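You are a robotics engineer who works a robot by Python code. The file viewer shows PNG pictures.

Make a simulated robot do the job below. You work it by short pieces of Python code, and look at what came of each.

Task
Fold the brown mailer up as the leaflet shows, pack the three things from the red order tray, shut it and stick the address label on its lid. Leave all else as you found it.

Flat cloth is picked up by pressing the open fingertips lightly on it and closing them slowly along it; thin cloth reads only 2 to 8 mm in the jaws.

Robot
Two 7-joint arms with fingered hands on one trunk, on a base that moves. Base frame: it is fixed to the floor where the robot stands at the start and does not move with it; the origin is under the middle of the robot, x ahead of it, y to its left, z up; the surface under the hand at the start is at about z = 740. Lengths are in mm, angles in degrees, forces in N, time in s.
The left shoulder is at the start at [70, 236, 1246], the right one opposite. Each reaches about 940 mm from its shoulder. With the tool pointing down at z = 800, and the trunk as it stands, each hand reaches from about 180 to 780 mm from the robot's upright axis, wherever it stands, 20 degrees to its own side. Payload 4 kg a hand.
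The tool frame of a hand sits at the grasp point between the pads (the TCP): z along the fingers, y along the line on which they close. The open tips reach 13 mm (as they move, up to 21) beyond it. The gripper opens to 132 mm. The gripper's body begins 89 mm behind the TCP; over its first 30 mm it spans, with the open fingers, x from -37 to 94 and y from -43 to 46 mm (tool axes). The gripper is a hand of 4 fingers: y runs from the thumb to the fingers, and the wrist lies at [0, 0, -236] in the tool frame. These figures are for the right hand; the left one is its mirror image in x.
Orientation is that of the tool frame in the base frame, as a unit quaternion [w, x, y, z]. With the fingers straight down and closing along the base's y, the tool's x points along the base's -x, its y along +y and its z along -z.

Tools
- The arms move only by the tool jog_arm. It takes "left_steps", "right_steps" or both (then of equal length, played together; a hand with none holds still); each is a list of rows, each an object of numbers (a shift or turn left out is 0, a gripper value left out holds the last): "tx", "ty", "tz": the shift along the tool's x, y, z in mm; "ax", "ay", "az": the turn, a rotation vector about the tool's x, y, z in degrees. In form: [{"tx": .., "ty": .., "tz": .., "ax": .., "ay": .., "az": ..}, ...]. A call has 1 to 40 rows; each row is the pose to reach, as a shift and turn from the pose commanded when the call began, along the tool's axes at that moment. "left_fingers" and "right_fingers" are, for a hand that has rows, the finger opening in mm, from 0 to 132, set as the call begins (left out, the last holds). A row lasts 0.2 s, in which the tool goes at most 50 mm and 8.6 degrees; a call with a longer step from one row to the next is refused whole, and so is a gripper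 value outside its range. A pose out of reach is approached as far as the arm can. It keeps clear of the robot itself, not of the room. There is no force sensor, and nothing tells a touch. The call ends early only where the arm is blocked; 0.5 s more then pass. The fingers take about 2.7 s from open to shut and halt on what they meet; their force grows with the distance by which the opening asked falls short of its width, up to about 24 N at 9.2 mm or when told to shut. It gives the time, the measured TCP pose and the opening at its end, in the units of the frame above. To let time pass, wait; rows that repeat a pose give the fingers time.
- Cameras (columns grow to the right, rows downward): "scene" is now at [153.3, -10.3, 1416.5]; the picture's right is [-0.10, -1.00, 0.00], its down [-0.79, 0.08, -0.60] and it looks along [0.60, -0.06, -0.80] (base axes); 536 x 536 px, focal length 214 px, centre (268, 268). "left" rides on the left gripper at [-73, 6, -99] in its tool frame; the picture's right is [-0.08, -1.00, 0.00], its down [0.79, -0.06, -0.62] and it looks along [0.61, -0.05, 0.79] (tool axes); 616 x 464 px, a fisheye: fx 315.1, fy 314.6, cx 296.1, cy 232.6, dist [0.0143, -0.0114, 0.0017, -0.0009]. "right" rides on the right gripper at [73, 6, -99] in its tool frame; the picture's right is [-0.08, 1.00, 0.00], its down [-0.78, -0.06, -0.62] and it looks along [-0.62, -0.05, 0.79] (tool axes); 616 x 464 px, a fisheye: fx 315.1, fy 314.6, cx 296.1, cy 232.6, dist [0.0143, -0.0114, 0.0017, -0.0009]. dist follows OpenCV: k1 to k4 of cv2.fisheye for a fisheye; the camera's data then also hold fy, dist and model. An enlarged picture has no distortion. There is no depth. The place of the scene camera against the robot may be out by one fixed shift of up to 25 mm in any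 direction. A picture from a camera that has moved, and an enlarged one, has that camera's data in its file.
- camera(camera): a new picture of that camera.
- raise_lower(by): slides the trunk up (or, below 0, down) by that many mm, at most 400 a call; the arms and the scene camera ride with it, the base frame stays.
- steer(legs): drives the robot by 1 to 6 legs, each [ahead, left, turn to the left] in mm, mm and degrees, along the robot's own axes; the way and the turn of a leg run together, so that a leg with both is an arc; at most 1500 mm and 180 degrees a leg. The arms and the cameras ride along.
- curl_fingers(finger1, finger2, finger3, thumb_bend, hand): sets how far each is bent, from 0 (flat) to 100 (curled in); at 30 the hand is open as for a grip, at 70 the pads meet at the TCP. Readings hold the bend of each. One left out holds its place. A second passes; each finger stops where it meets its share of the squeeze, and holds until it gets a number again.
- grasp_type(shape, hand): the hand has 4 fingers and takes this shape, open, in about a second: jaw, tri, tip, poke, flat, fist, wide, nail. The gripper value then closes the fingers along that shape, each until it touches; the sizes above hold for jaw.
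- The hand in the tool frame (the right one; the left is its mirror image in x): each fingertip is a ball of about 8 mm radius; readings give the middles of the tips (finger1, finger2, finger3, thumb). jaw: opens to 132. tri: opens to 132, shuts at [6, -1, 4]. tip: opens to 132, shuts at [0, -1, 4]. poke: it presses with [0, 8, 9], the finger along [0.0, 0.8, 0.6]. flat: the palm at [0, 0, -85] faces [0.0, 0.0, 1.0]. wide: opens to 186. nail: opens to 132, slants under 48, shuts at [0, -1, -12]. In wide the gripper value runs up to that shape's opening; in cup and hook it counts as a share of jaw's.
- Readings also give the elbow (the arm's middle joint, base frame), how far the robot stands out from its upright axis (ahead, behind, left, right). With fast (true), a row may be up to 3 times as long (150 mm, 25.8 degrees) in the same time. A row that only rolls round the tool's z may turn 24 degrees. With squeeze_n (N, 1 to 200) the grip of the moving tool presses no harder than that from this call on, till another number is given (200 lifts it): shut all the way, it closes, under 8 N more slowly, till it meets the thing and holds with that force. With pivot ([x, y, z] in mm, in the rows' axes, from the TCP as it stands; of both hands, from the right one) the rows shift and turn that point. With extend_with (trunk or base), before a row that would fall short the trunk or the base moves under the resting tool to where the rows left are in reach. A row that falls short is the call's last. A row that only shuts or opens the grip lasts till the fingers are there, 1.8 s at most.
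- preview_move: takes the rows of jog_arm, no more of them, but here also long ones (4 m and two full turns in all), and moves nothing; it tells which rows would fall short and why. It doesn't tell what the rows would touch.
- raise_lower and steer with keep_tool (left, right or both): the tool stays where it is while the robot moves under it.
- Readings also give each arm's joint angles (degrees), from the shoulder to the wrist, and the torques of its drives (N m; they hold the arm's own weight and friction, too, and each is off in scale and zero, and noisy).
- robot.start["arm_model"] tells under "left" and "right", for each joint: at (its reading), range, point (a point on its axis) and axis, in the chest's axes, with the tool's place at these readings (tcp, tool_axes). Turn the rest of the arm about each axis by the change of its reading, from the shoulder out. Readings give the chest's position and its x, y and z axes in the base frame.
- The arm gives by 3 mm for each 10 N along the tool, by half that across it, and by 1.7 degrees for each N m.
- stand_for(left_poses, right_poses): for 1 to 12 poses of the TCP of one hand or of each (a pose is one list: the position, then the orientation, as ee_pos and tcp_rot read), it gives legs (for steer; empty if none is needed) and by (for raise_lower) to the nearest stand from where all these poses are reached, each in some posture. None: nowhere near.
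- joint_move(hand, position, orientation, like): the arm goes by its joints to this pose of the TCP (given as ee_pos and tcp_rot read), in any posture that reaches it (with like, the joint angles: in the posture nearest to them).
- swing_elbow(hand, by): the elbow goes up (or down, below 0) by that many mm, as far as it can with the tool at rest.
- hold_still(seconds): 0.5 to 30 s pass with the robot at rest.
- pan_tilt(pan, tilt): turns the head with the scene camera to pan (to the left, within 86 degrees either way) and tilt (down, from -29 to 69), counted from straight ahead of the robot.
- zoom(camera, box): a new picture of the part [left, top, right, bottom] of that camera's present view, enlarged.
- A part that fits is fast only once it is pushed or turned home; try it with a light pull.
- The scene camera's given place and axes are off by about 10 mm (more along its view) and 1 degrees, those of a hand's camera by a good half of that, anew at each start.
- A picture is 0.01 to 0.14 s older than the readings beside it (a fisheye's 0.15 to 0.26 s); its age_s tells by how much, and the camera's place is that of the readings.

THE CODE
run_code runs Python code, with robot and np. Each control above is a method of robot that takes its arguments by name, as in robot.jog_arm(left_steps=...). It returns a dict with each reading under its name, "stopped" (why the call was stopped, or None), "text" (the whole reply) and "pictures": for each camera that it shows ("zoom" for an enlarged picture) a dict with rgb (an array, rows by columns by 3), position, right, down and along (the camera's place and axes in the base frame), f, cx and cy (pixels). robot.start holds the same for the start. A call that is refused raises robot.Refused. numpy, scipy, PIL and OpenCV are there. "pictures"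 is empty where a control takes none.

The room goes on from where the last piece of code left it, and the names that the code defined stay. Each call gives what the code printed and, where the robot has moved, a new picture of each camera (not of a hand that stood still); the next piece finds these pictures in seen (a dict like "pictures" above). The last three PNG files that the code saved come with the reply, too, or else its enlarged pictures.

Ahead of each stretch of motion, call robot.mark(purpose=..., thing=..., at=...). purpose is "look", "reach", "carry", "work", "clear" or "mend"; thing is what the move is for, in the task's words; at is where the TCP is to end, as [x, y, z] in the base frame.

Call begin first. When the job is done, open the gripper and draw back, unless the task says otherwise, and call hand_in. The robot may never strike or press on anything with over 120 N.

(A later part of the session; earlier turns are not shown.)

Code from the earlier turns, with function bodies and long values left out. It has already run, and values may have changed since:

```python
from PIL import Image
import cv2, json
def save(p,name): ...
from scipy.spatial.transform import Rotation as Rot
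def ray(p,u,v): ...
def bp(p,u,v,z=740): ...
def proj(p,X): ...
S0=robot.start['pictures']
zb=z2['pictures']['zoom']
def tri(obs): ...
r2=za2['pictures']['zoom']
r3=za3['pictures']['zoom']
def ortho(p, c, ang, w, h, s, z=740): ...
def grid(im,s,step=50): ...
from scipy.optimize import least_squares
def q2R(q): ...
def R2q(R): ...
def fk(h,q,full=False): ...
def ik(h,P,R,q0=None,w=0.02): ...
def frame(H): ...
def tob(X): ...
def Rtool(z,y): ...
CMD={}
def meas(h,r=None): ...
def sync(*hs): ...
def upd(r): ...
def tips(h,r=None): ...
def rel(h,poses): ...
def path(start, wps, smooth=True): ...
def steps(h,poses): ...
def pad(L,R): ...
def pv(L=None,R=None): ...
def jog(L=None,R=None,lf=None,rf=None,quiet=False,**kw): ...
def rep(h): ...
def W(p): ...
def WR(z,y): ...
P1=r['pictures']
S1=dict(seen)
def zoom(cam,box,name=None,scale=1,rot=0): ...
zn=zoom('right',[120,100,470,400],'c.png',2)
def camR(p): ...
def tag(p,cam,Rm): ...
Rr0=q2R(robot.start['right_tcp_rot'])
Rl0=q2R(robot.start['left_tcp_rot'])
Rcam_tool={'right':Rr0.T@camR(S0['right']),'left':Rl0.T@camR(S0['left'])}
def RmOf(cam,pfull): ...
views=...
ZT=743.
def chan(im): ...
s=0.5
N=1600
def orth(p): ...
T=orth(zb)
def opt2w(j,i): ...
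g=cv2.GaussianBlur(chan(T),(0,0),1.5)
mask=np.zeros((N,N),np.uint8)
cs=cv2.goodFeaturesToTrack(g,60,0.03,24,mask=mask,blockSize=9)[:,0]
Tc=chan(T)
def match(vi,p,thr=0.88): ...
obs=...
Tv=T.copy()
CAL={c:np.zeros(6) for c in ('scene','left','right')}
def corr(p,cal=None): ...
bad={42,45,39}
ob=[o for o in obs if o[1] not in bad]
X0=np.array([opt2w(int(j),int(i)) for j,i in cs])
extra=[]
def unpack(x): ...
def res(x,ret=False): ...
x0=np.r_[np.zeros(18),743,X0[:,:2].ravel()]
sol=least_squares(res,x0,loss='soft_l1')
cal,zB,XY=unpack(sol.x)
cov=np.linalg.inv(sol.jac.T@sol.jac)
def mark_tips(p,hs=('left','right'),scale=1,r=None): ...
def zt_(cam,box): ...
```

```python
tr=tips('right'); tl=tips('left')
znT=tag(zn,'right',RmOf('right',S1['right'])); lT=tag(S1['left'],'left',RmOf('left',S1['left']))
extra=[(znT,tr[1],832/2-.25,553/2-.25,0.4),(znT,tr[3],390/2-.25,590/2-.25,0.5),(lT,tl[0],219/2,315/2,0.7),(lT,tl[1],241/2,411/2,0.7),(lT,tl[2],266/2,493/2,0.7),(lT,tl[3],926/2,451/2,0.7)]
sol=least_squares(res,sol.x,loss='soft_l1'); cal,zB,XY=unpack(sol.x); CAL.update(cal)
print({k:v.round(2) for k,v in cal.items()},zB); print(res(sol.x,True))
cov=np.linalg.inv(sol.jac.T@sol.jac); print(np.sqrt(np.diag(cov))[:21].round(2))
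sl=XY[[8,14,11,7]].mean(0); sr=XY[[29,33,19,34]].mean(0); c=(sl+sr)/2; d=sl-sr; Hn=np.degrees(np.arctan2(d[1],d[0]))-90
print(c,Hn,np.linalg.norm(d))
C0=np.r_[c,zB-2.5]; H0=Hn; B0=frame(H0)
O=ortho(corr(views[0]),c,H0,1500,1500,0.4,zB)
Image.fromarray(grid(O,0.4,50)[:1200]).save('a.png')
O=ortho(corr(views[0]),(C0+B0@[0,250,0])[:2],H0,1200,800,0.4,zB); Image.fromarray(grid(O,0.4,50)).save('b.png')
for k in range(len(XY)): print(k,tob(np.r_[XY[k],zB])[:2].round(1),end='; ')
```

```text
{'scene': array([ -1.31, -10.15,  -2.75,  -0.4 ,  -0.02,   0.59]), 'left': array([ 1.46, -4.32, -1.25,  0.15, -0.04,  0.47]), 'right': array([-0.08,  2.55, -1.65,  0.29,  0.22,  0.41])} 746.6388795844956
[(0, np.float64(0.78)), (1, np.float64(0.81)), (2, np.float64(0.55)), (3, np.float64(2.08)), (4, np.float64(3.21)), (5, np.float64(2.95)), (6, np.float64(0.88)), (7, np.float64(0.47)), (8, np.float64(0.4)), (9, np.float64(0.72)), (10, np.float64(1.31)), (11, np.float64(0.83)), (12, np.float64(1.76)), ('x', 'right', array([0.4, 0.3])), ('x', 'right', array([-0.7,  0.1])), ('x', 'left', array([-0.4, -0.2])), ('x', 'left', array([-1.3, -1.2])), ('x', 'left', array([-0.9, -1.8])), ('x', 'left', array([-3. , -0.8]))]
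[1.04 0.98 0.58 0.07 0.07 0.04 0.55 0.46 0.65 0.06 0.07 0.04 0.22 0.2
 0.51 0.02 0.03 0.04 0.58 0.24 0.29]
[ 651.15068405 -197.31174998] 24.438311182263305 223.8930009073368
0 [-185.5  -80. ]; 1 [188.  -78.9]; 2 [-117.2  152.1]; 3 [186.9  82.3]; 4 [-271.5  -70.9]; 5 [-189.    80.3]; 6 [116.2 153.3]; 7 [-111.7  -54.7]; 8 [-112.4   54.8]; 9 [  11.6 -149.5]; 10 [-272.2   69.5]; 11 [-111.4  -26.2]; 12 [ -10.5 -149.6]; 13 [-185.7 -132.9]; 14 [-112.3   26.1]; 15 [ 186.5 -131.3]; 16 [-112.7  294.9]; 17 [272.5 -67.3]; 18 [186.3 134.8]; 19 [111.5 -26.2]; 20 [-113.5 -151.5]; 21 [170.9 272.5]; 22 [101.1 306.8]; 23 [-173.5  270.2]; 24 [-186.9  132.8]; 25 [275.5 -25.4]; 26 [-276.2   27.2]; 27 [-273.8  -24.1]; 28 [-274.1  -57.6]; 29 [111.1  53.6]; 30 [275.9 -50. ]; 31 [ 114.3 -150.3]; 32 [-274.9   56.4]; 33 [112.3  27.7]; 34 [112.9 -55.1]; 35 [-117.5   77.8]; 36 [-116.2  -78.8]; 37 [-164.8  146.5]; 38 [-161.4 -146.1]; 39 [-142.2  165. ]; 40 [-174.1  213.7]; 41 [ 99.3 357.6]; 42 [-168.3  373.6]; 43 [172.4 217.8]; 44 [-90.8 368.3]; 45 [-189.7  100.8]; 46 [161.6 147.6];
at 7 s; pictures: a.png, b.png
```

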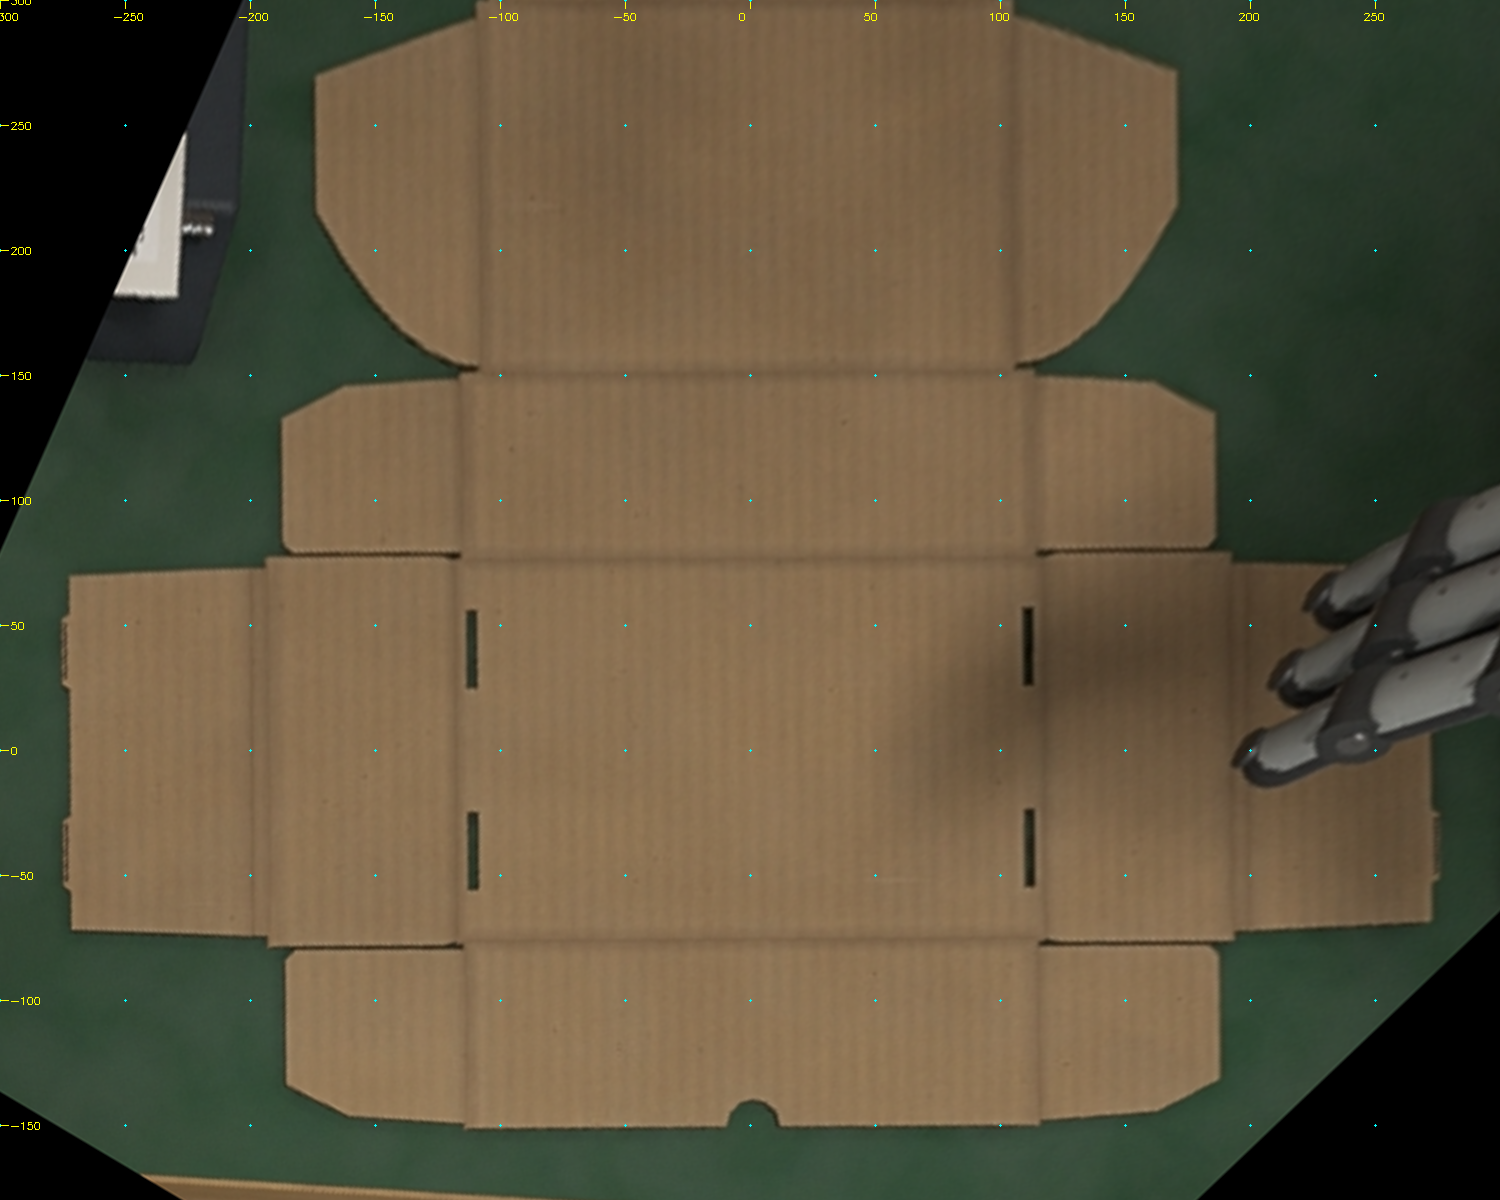

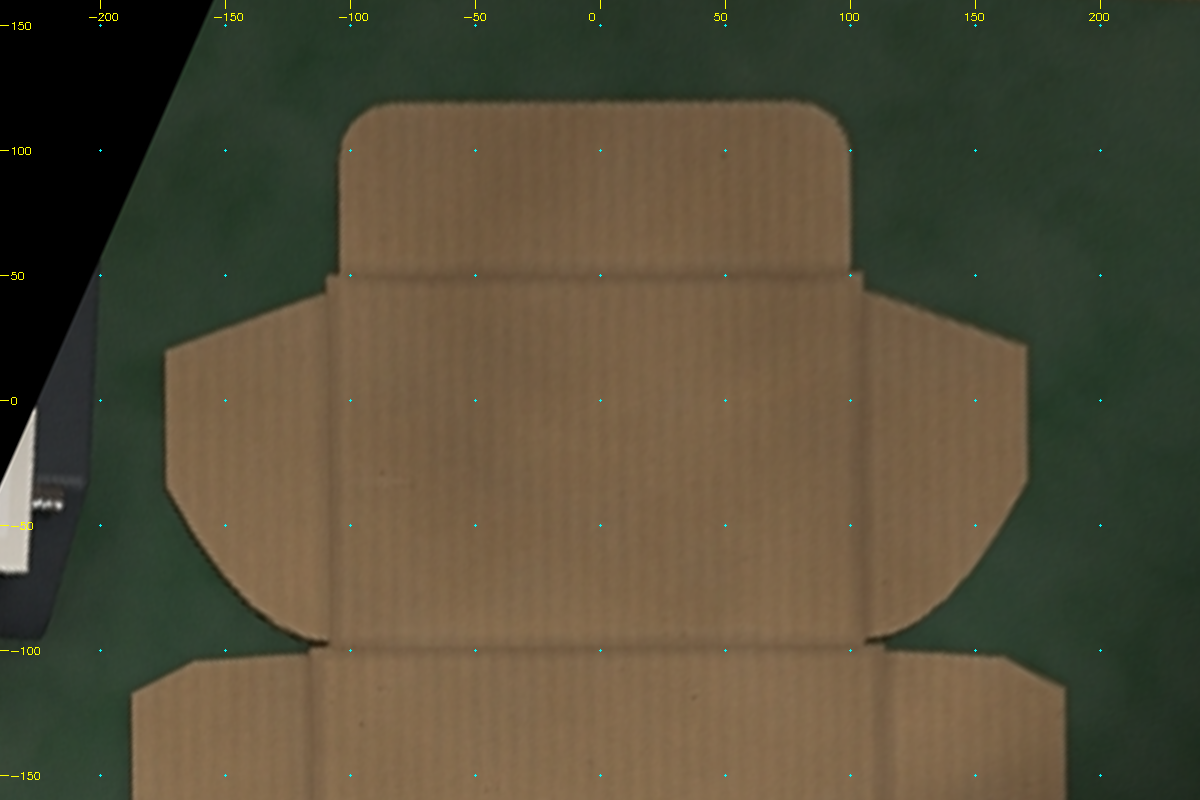

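```python
H0=24.75; B0=frame(H0); C0=np.array([651.2,-197.3,744.0])
def Ax(p,a,deg):
    R=Rot.from_rotvec(np.array(a,float)*np.radians(deg)).as_matrix(); T=np.eye(4); T[:3,:3]=R; T[:3,3]=np.array(p)-R@np.array(p,float); return T
TH=2.5; HZ=1.25
def mir(pl,s): return [(s*x,y) for x,y in pl]
wing=[(107,153),(117,153.5),(130,158),(141,165),(151,176),(162,194),(172.5,215),(172.5,271),(107,293)]
def panels(a):
    g=lambda k:a.get(k,0); out={}
    Tb=Ax([0,0,0],[0,0,1],g('yaw')); Tb[:3,3]+=[g('u'),g('v'),g('w')]
    Tb=Tb@Ax([0,0,0],[1,0,0],g('pitch'))@Ax([0,0,0],[0,1,0],g('roll'))
    out['floor']=(Tb,[(-117,-76),(117,-76),(117,76),(-117,76)])
    Tf=Tb@Ax([0,-76,HZ],[-1,0,0],g('F')); out['F']=(Tf,[(-114.5,-76),(114.5,-76),(114.5,-150.5),(10,-150.5),(7,-143),(0,-140),(-7,-143),(-10,-150.5),(-114.5,-150.5)])
    Tk=Tb@Ax([0,76,HZ],[1,0,0],g('B')); out['B']=(Tk,[(-114.5,76),(114.5,76),(114.5,151),(-114.5,151)])
    Tl=Tk@Ax([0,151,HZ],[1,0,0],g('lid')); out['lid']=(Tl,[(-107,151),(107,151),(107,300),(-107,300)])
    out['tuck']=(Tl@Ax([0,300,HZ],[1,0,0],g('tuck')),[(-102,300),(102,300),(102,350),(96,364),(82,370),(-82,370),(-96,364),(-102,350)])
    for s,n in((1,'R'),(-1,'L')):
        ax=[0,-s,0]
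        out['eF'+n]=(Tf@Ax([s*114.5,0,HZ],ax,g('eF'+n)),mir([(114.5,-79),(183,-79),(186.5,-83),(186.5,-133),(162,-145.5),(114.5,-148.5)],s))
        out['eB'+n]=(Tk@Ax([s*114.5,0,HZ],ax,g('eB'+n)),mir([(114.5,79.5),(183,79.5),(186.5,83),(186.5,134),(162,146.5),(114.5,149)],s))
        Ts=Tb@Ax([s*117,0,HZ],ax,g('S'+n)); out['S'+n]=(Ts,mir([(117,-77.5),(193,-77.5),(193,77.5),(117,77.5)],s))
        Tr=Ts@Ax([s*193,0,HZ],ax,g('r'+n)); out['r'+n]=(Tr,mir([(193,-73.5),(199,-73.5),(199,73.5),(193,73.5)],s))
        out['I'+n]=(Tr@Ax([s*199,0,HZ],ax,g('I'+n)),mir([(199,-73.5),(272,-70.5),(272,-55),(275,-53),(275,-27),(272,-25),(272,25),(275,27),(275,53),(272,55),(272,70.5),(199,73.5)],s))
        out['w'+n]=(Tl@Ax([s*107,0,HZ],ax,g('w'+n)),mir(wing,s))
        for j,sv in enumerate((1,-1)): out['slot'+n+str(j)]=(Tb,mir([(109.5,sv*25),(113.5,sv*25),(113.5,sv*55.5),(109.5,sv*55.5)],s))
    return out
def pp(a,name,x,y,z=HZ): return (panels(a)[name][0]@np.array([x,y,z,1.]))[:3]
def overlay(p,a,scale=2,names=None,hands=True,z=HZ):
    im=mark_tips(p,('left','right') if hands else (),scale); q=corr(p)
    for k,(T,pl) in panels(a).items():
        if names and k not in names: continue
        pl=np.array(pl+[pl[0]],float); pts=np.concatenate([np.linspace(pl[i],pl[i+1],8) for i in range(len(pl)-1)])
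        X=(np.c_[pts,np.full(len(pts),z),np.ones(len(pts))]@T.T)[:,:3]@B0.T+C0
        c=(proj(q,X)+.5)*scale-.5; ok=((X-q['position'])@q['along']>5)&(np.abs(c)<5000).all(1)
        for i in range(len(c)-1):
            if ok[i] and ok[i+1] and i%2==0: cv2.line(im,tuple((c[i]*16).round().astype(int).tolist()),tuple((c[i+1]*16).round().astype(int).tolist()),(255,0,255),1,cv2.LINE_AA,4)
    return im
def full(cam):
    p=robot.camera(camera=cam)['pictures'][cam]; return tag(p,cam,RmOf(cam,p))
def show(p,name,a=None,scale=2,rot=0,**kw):
    im=overlay(p,a,scale,**kw) if a is not None else cv2.resize(p['rgb'],None,fx=scale,fy=scale,interpolation=cv2.INTER_CUBIC)
    Image.fromarray(np.rot90(im,rot)).save(name)
def zat(cam,Xb,half):
    p=full(cam); c=proj(corr(p),W(Xb))[0]; H,Wd=p['rgb'].shape[:2]
    return zt_(cam,[max(0,c[0]-half),max(0,c[1]-half),min(Wd,c[0]+half),min(H,c[1]+half)])
A={}
ps=zt_('scene',[105,200,330,390])
X,e=tri([(corr(ps),797/2,620/2),(corr(lT),1130/2,603/2)]); P,R=meas('right'); print('side box in tool',(X-P)@R,e)
show(zt_('scene',[180,220,360,360]),'a.png',A); show(full('right'),'b.png',A)
rep('left');rep('right')
```

```text
side box in tool [ -51.43399514   -2.97163927 -121.37337236] [2.4, 2.4]
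left tcp [-243.3  -78.1  276.6] err [0. 0. 0.] rot err [0. 0. 0.] open 131.8 q [116, 45, -104, 124, -84, 17, -103] 
    tips [[-316.9, -56.1, 271.1], [-317.9, -78.5, 271.0], [-316.7, -101.2, 271.4], [-166.9, -77.9, 273.2]] bend [30.0, 30.0, 30.0, 30.0]
right tcp [  49.9 -163.5  136.5] err [0. 0. 0.] rot err [0. 0. 0.] open 39.3 q [105, 22, -117, 131, -65, -3, 15] 
    tips [[73.1, -264.6, 147.7], [50.1, -192.0, 147.2], [27.4, -264.9, 148.2], [50.3, -133.0, 149.0]] bend [1.0, 62.0, 1.0, 43.0]
at 7 s; pictures: a.png, b.png
```

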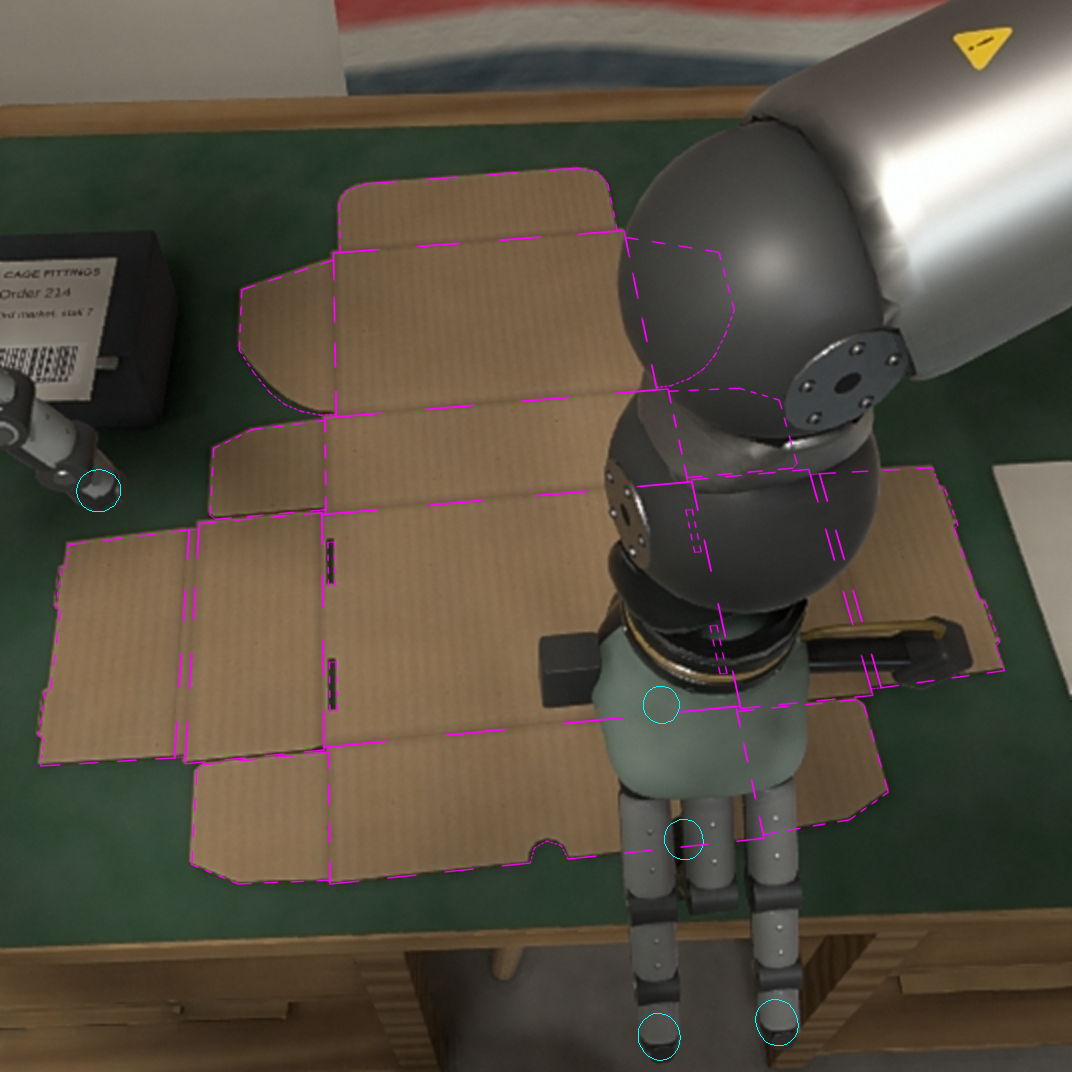

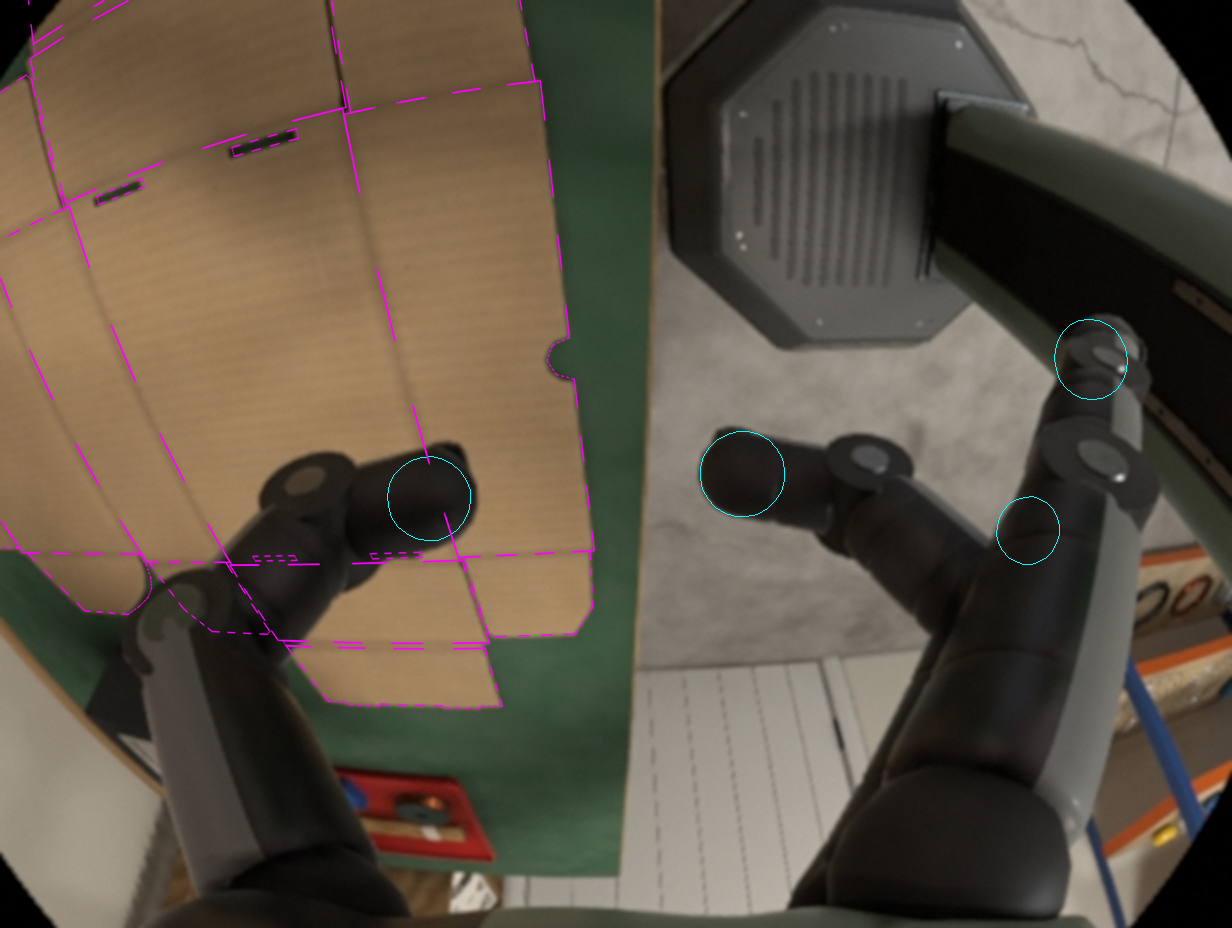

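```python
def tool_pt(p,u,v,x,h):
    P,R=meas(h); o,d=ray(corr(p),u,v); o=(o-P)@R; d=d@R; return (o+d*(x-o[0])/d[0]).round(1)
fr=full('right')
for nm,(u,v,x) in {'mid tip':(743,474,0),'mid DIP':(868,460,9),'thumb tip':(430,498,0),'thumb DIP':(306,479,10),'thumb PIP':(167,616,12),'f1 DIP':(1109,356,32),'f1 PIP':(1103,458,33),'mid nail':(717,431,0),'thumb nail':(461,446,0)}.items():
    print(nm,tool_pt(fr,u/2-.25,v/2-.25,x,'right'))
fl=full('left')
for nm,(u,v,x) in {'jaw f1 DIP':(168,331,-32),'jaw f1 PIP':(114,444,-33),'jaw th DIP':(969,472,-10),'jaw th PIP':(977,587,-12)}.items():
    print(nm,tool_pt(fl,u/2-.25,v/2-.25,x,'left'))
show(zt_('right',[335,195,465,285]),'a.png',scale=1.5)
show(zt_('left',[500,170,616,330]),'b.png',scale=1.5)
```

```text
mid tip [  0.   28.7 -10.7]
mid DIP [  9.   48.6 -20.2]
thumb tip [  0.  -30.5 -12. ]
thumb DIP [ 10.  -51.9 -16.5]
thumb PIP [ 12.  -64.2 -51.7]
f1 DIP [ 32.   90.1 -25.7]
f1 PIP [ 33.   65.9 -52.8]
mid nail [ 0.  25.9  3.7]
thumb nail [  0.  -27.2   4.4]
jaw f1 DIP [-32.   66.  -21.2]
jaw f1 PIP [-33.   54.1 -52.3]
jaw th DIP [-10.  -75.5 -17.8]
jaw th PIP [-12.  -59.7 -48.7]
at 7 s; pictures: a.png, b.png
```

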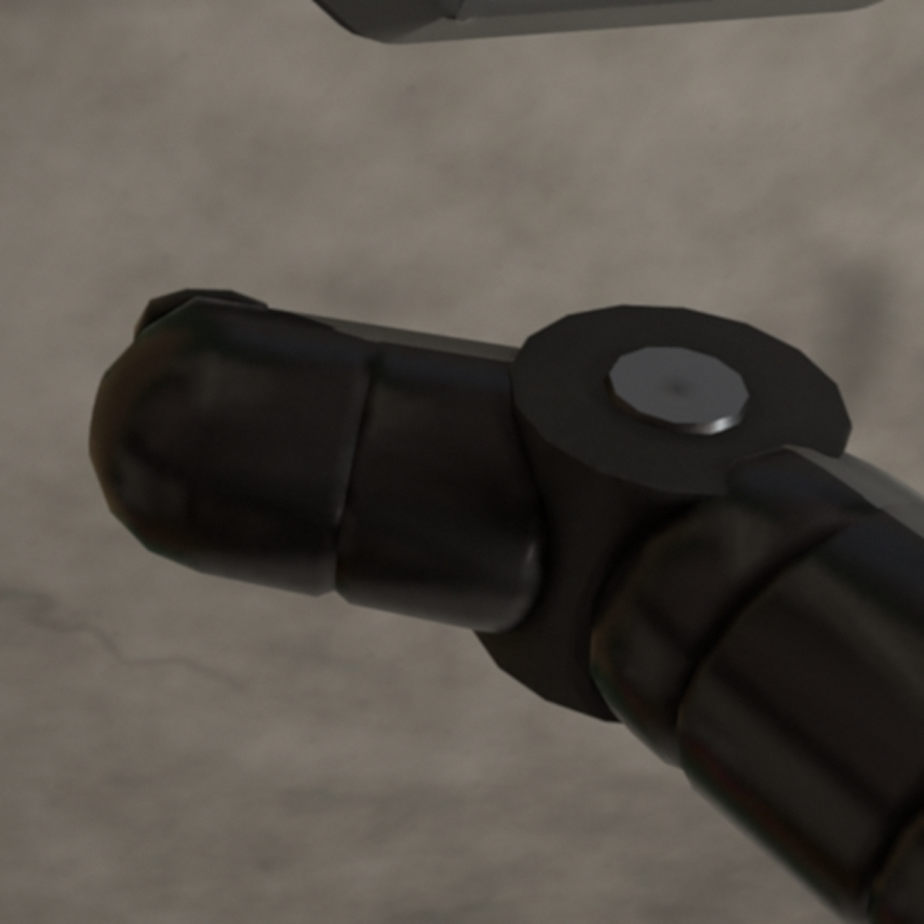

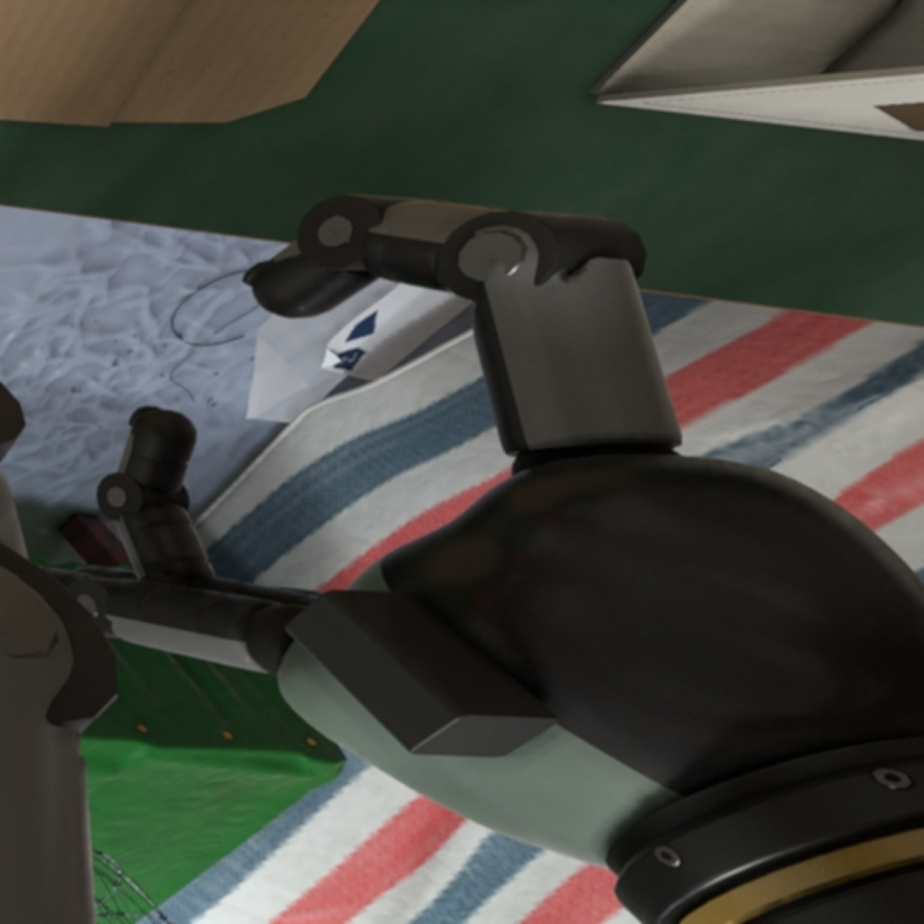

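```python
def at(pt,Xb,R): return W(Xb)-R@np.array(pt,float)
def Rpitch(t,yaw=0,lean=0):
    # fingers towards the robot; t>0 points the tool forward; yaw about vertical; lean>0 points the tool to the right
    R=Rot.from_euler('z',yaw,degrees=True).as_matrix()@Rot.from_euler('y',-lean,degrees=True).as_matrix()@Rot.from_euler('x',t,degrees=True).as_matrix()@Rtool([0,0,-1],[0,-1,0])
    return B0@R
NT=np.array([0,28.5,-10.6])
sync()
RL=Rpitch(0); RR=Rpitch(5)
Lp=path(CMD['left'],[(W([-85,12,70]),RL,12),(W([-70,20,22]),RL,3),(W([-70,20,14]),RL,2)])
Rp=path(CMD['right'],[(at(NT,[70,-165,17],RR),RR,17)])
pv(Lp,Rp)
robot.mark(purpose='reach',thing='floor and front wall of the brown mailer',at=Rp[-1][0].tolist())
r=jog(Lp,Rp,lf=12)
print(r['left_joint torques'],r['right_joint torques'],r['left_fingertips'])
```

```text
L steps 17 (np.float64(28.6), np.float64(7.5))
R steps 17 (np.float64(7.8), np.float64(0.3))
every row is in reach
left fingertips at the last pose, as now bent (base frame): [[564.0, -135.0, 753.0], [573.0, -156.0, 753.0], [583.0, -177.0, 753.0], [710.0, -93.0, 754.0]]
right fingertips at the last pose, as now bent (base frame): [[476.0, -382.0, 754.0], [532.0, -331.0, 761.0], [457.0, -340.0, 755.0], [585.0, -307.0, 768.0]]
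left tcp [-69.2  21.3  13.6] err [ 0.8  1.3 -0.4] rot err [ 0.   0.2 -0.1] open 12.3 q [84, 8, -115, 76, -64, 0, -21] 
    tips [[-92.6, 7.0, 8.6], [-69.5, 7.4, 8.8], [-46.4, 7.1, 8.7], [-69.8, 36.7, 10.3]] bend [66.0, 66.0, 66.0, 66.0]
right tcp [  72.4 -135.3    7.6] err [ 2.4  0.3 -1.3] rot err [-0.   0.1  0.1] open 39.3 q [90, 22, -128, 118, -56, -22, 2] 
    tips [[95.5, -237.0, 9.4], [72.5, -164.7, 15.7], [49.9, -237.4, 10.2], [72.9, -106.0, 22.8]] bend [1.0, 62.0, 1.0, 43.0]
[22.55, -0.16, 7.03, -0.45, -0.06, -0.12, -0.22] [19.13, -0.45, 6.35, 1.48, -0.14, 0.11, 0.0] [[-23.3, 14.4, 5.1], [-0.2, 13.9, 4.8], [22.9, 14.2, 4.8], [-0.6, -15.4, 3.3]]
at 12 s; pictures: scene, right, left
```

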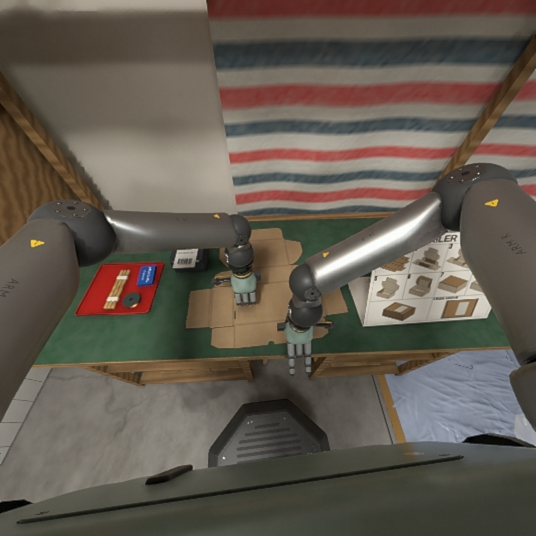

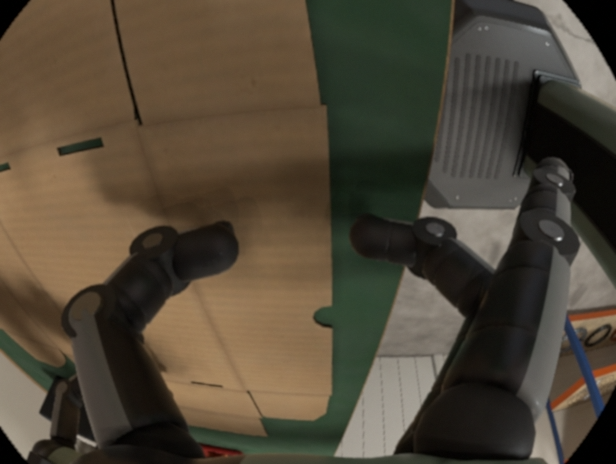

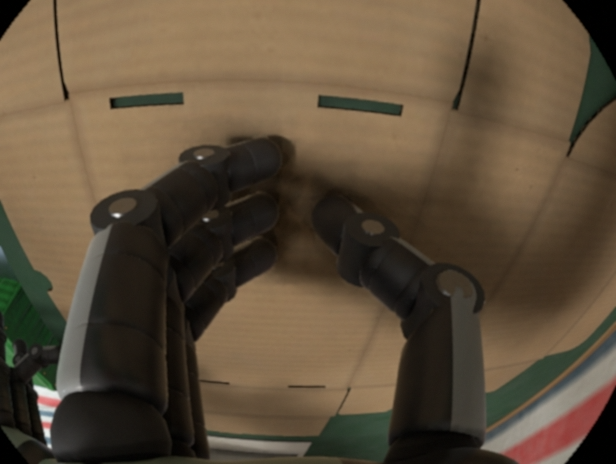

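```python
robot.mark(purpose='work',thing='hold down the floor of the brown mailer',at=W([-70,20,10]).tolist())
r=jog(path(CMD['left'],[(W([-70,20,10]),RL,2)]))
print(r['left_joint torques'],r['left_fingertips'])
show(full('left'),'a.png',A); show(full('right'),'b.png',A)
```

```text
left tcp [-69.1  21.5  13.4] err [0.9 1.5 3.4] rot err [ 0.   0.2 -0.1] open 12.6 q [84, 7, -115, 76, -64, 0, -21] 
    tips [[-92.5, 7.2, 8.4], [-69.4, 7.6, 8.6], [-46.3, 7.3, 8.5], [-69.7, 36.9, 10.1]] bend [66.0, 66.0, 66.0, 66.0]
[18.86, -1.48, 5.23, -0.63, 0.55, -0.06, -0.2] [[-23.3, 14.4, 5.1], [-0.2, 13.9, 4.8], [22.9, 14.2, 4.8], [-0.6, -15.4, 3.3]]
at 12 s; pictures: scene, a.png, b.png
```

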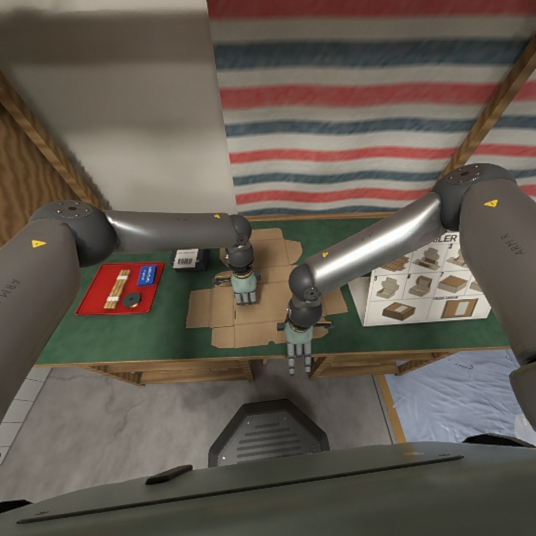

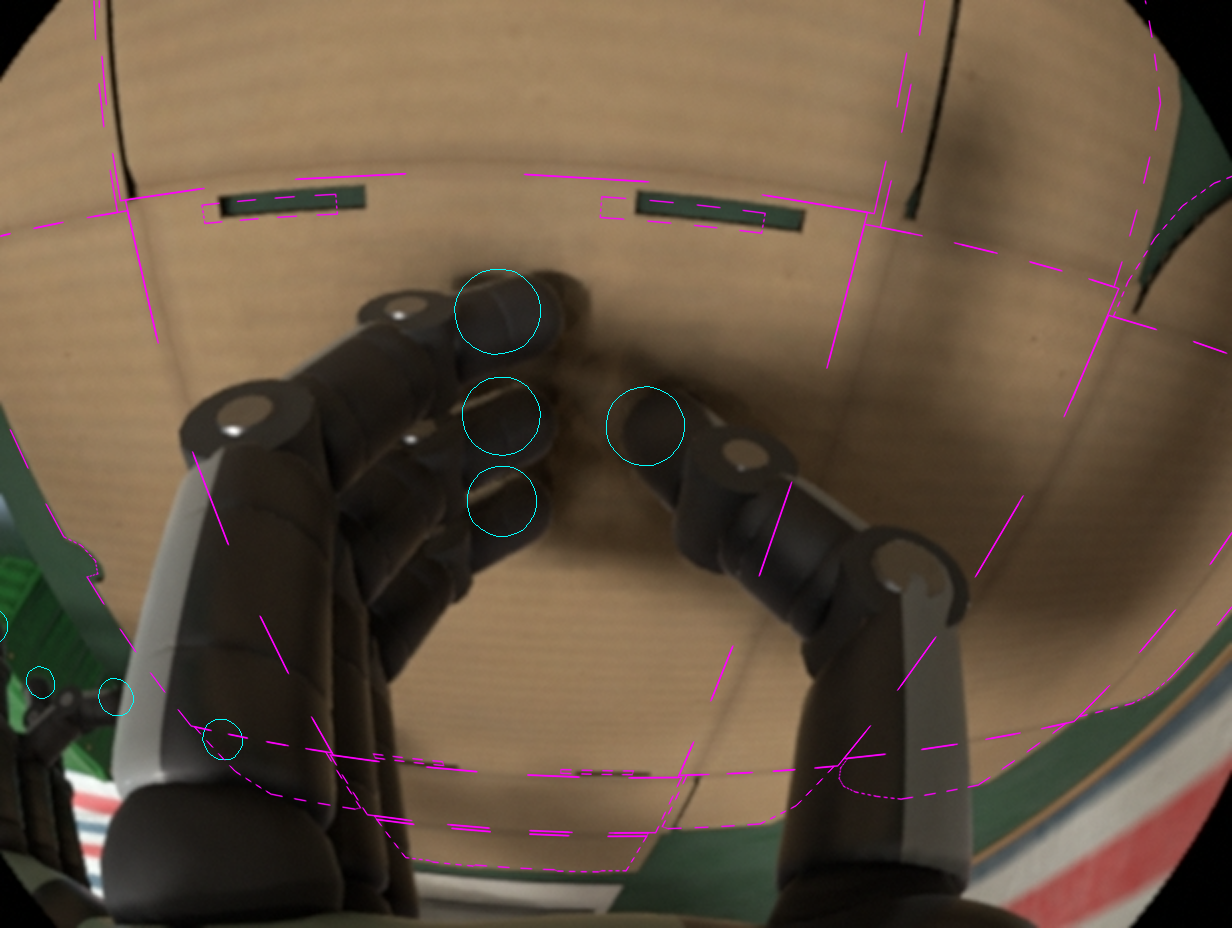

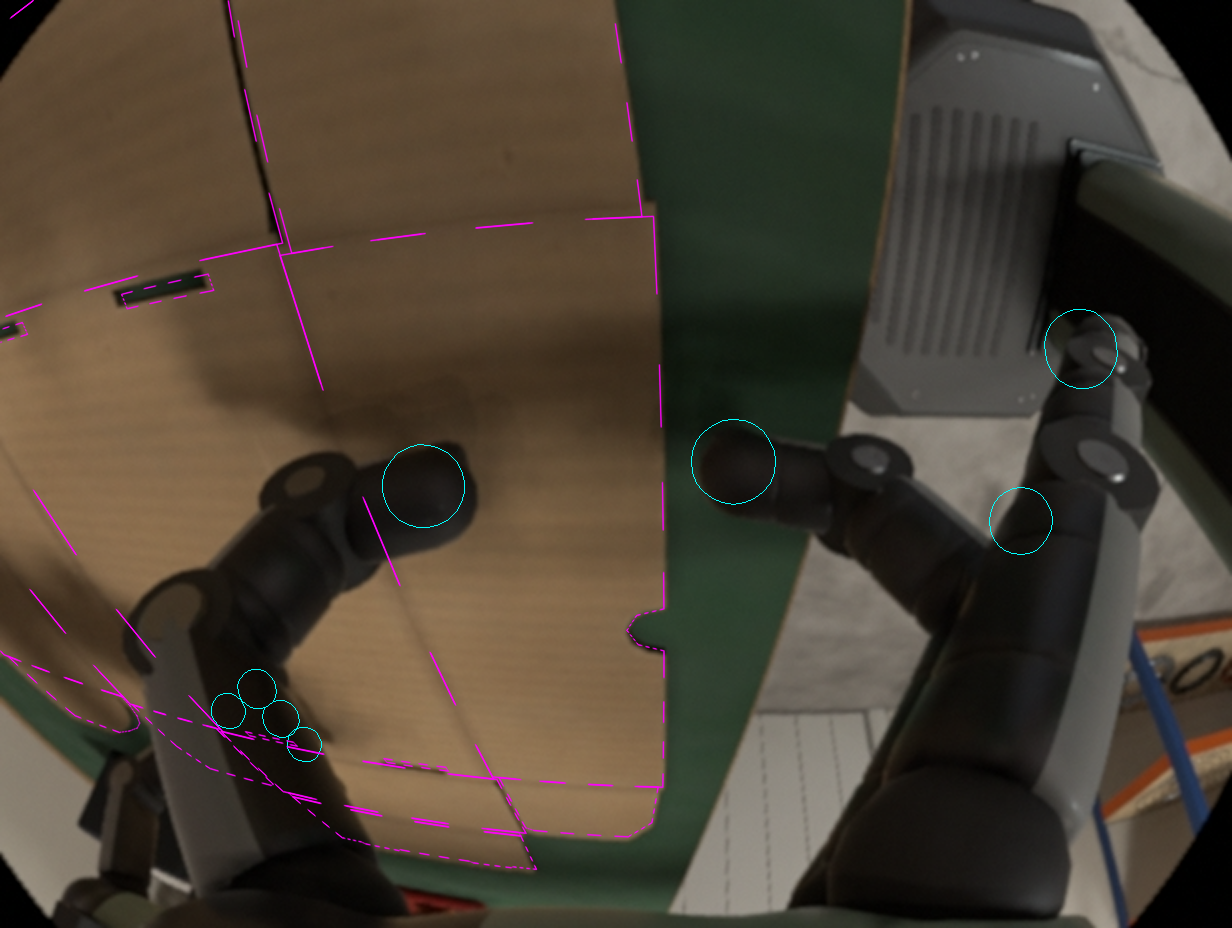

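```python
fl=full('left'); fr=full('right')
for h,p in (('left',fl),('right',fr)):
    P,R=meas(h); print(h,((p['position']-P)@R).round(2),np.degrees(Rot.from_matrix(R.T@p['Rm']).as_rotvec()).round(2))
    P,R=meas(h,robot.start); p=S0[h]; print(' start',((p['position']-P)@R).round(2))
print(robot.camera(camera='right')['text'])
print(r['text'])
```

```text
left [ -73.09    4.92 -100.5 ] [0.17 0.05 0.02]
 start [-73.6    7.5  -98.95]
right [  72.94    6.29 -101.42] [ 0.08 -0.15 -0.04]
 start [ 74.    5.2 -99.9]
taken
clock: 12.4
left_ee_pos: [641.8, -125.5, 757.4]
left_tcp_rot: [-0.001, 0.842, -0.54, -0.001]
left_gripper_width: 12.6
left_shape: jaw
left_bend: [66.0, 66.0, 66.0, 66.0]
left_fingertips: [[-23.3, 14.4, 5.1], [-0.2, 13.9, 4.8], [22.9, 14.2, 4.8], [-0.6, -15.4, 3.3]]
left_joint angles: [84.4, 7.4, -115.2, 75.5, -63.5, 0.5, -20.9]
left_joint torques: [18.86, -1.48, 5.23, -0.63, 0.55, -0.06, -0.2]
left_elbow: [434.5, 23.7, 1197.7]
right_ee_pos: [558.6, -318.8, 751.8]
right_tcp_rot: [-0.038, 0.842, -0.538, 0.023]
right_gripper_width: 39.3
right_shape: nail
right_bend: [1.0, 62.0, 1.0, 43.0]
right_fingertips: [[22.9, 101.2, -10.7], [0.1, 28.5, -10.6], [-22.7, 101.4, -11.4], [0.5, -30.5, -12.6]]
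right_joint angles: [89.4, 21.8, -127.4, 118.0, -56.0, -22.4, 1.4]
right_joint torques: [19.84, 0.91, 6.65, 1.01, -0.07, 0.01, -0.02]
right_elbow: [672.9, -517.4, 1222.4]
left joints allow a turn about the tool's z of: [170.0, -200.0]
trunk travel left (down, up): [-725.0, 215.0]
robot x, y, heading: [167.0, -377.9, 24.9]
stands out: [599.0, 288.0, 331.0, 418.0]
chest position: [169.4, -379.1, 1244.8]
chest axes: [[0.906, 0.4232, -0.0026], [-0.4232, 0.906, 0.0003], [0.0024, 0.0009, 1.0]]
head pan, tilt: [-5.7, 52.7]
at 12 s; pictures: none, as the robot has not moved
```

```python
MOUNT={'right':np.array([73.3,6,-99.5]),'left':np.array([-73.3,6,-99.5])}
fl=full('left'); fr=full('right')
zl1=zt_('left',[190,110,390,310]); show(zl1,'a.png',scale=2)
zr1=zt_('right',[150,160,450,330]); show(zr1,'b.png',scale=2)
```

```text
at 12 s; pictures: a.png, b.png
```

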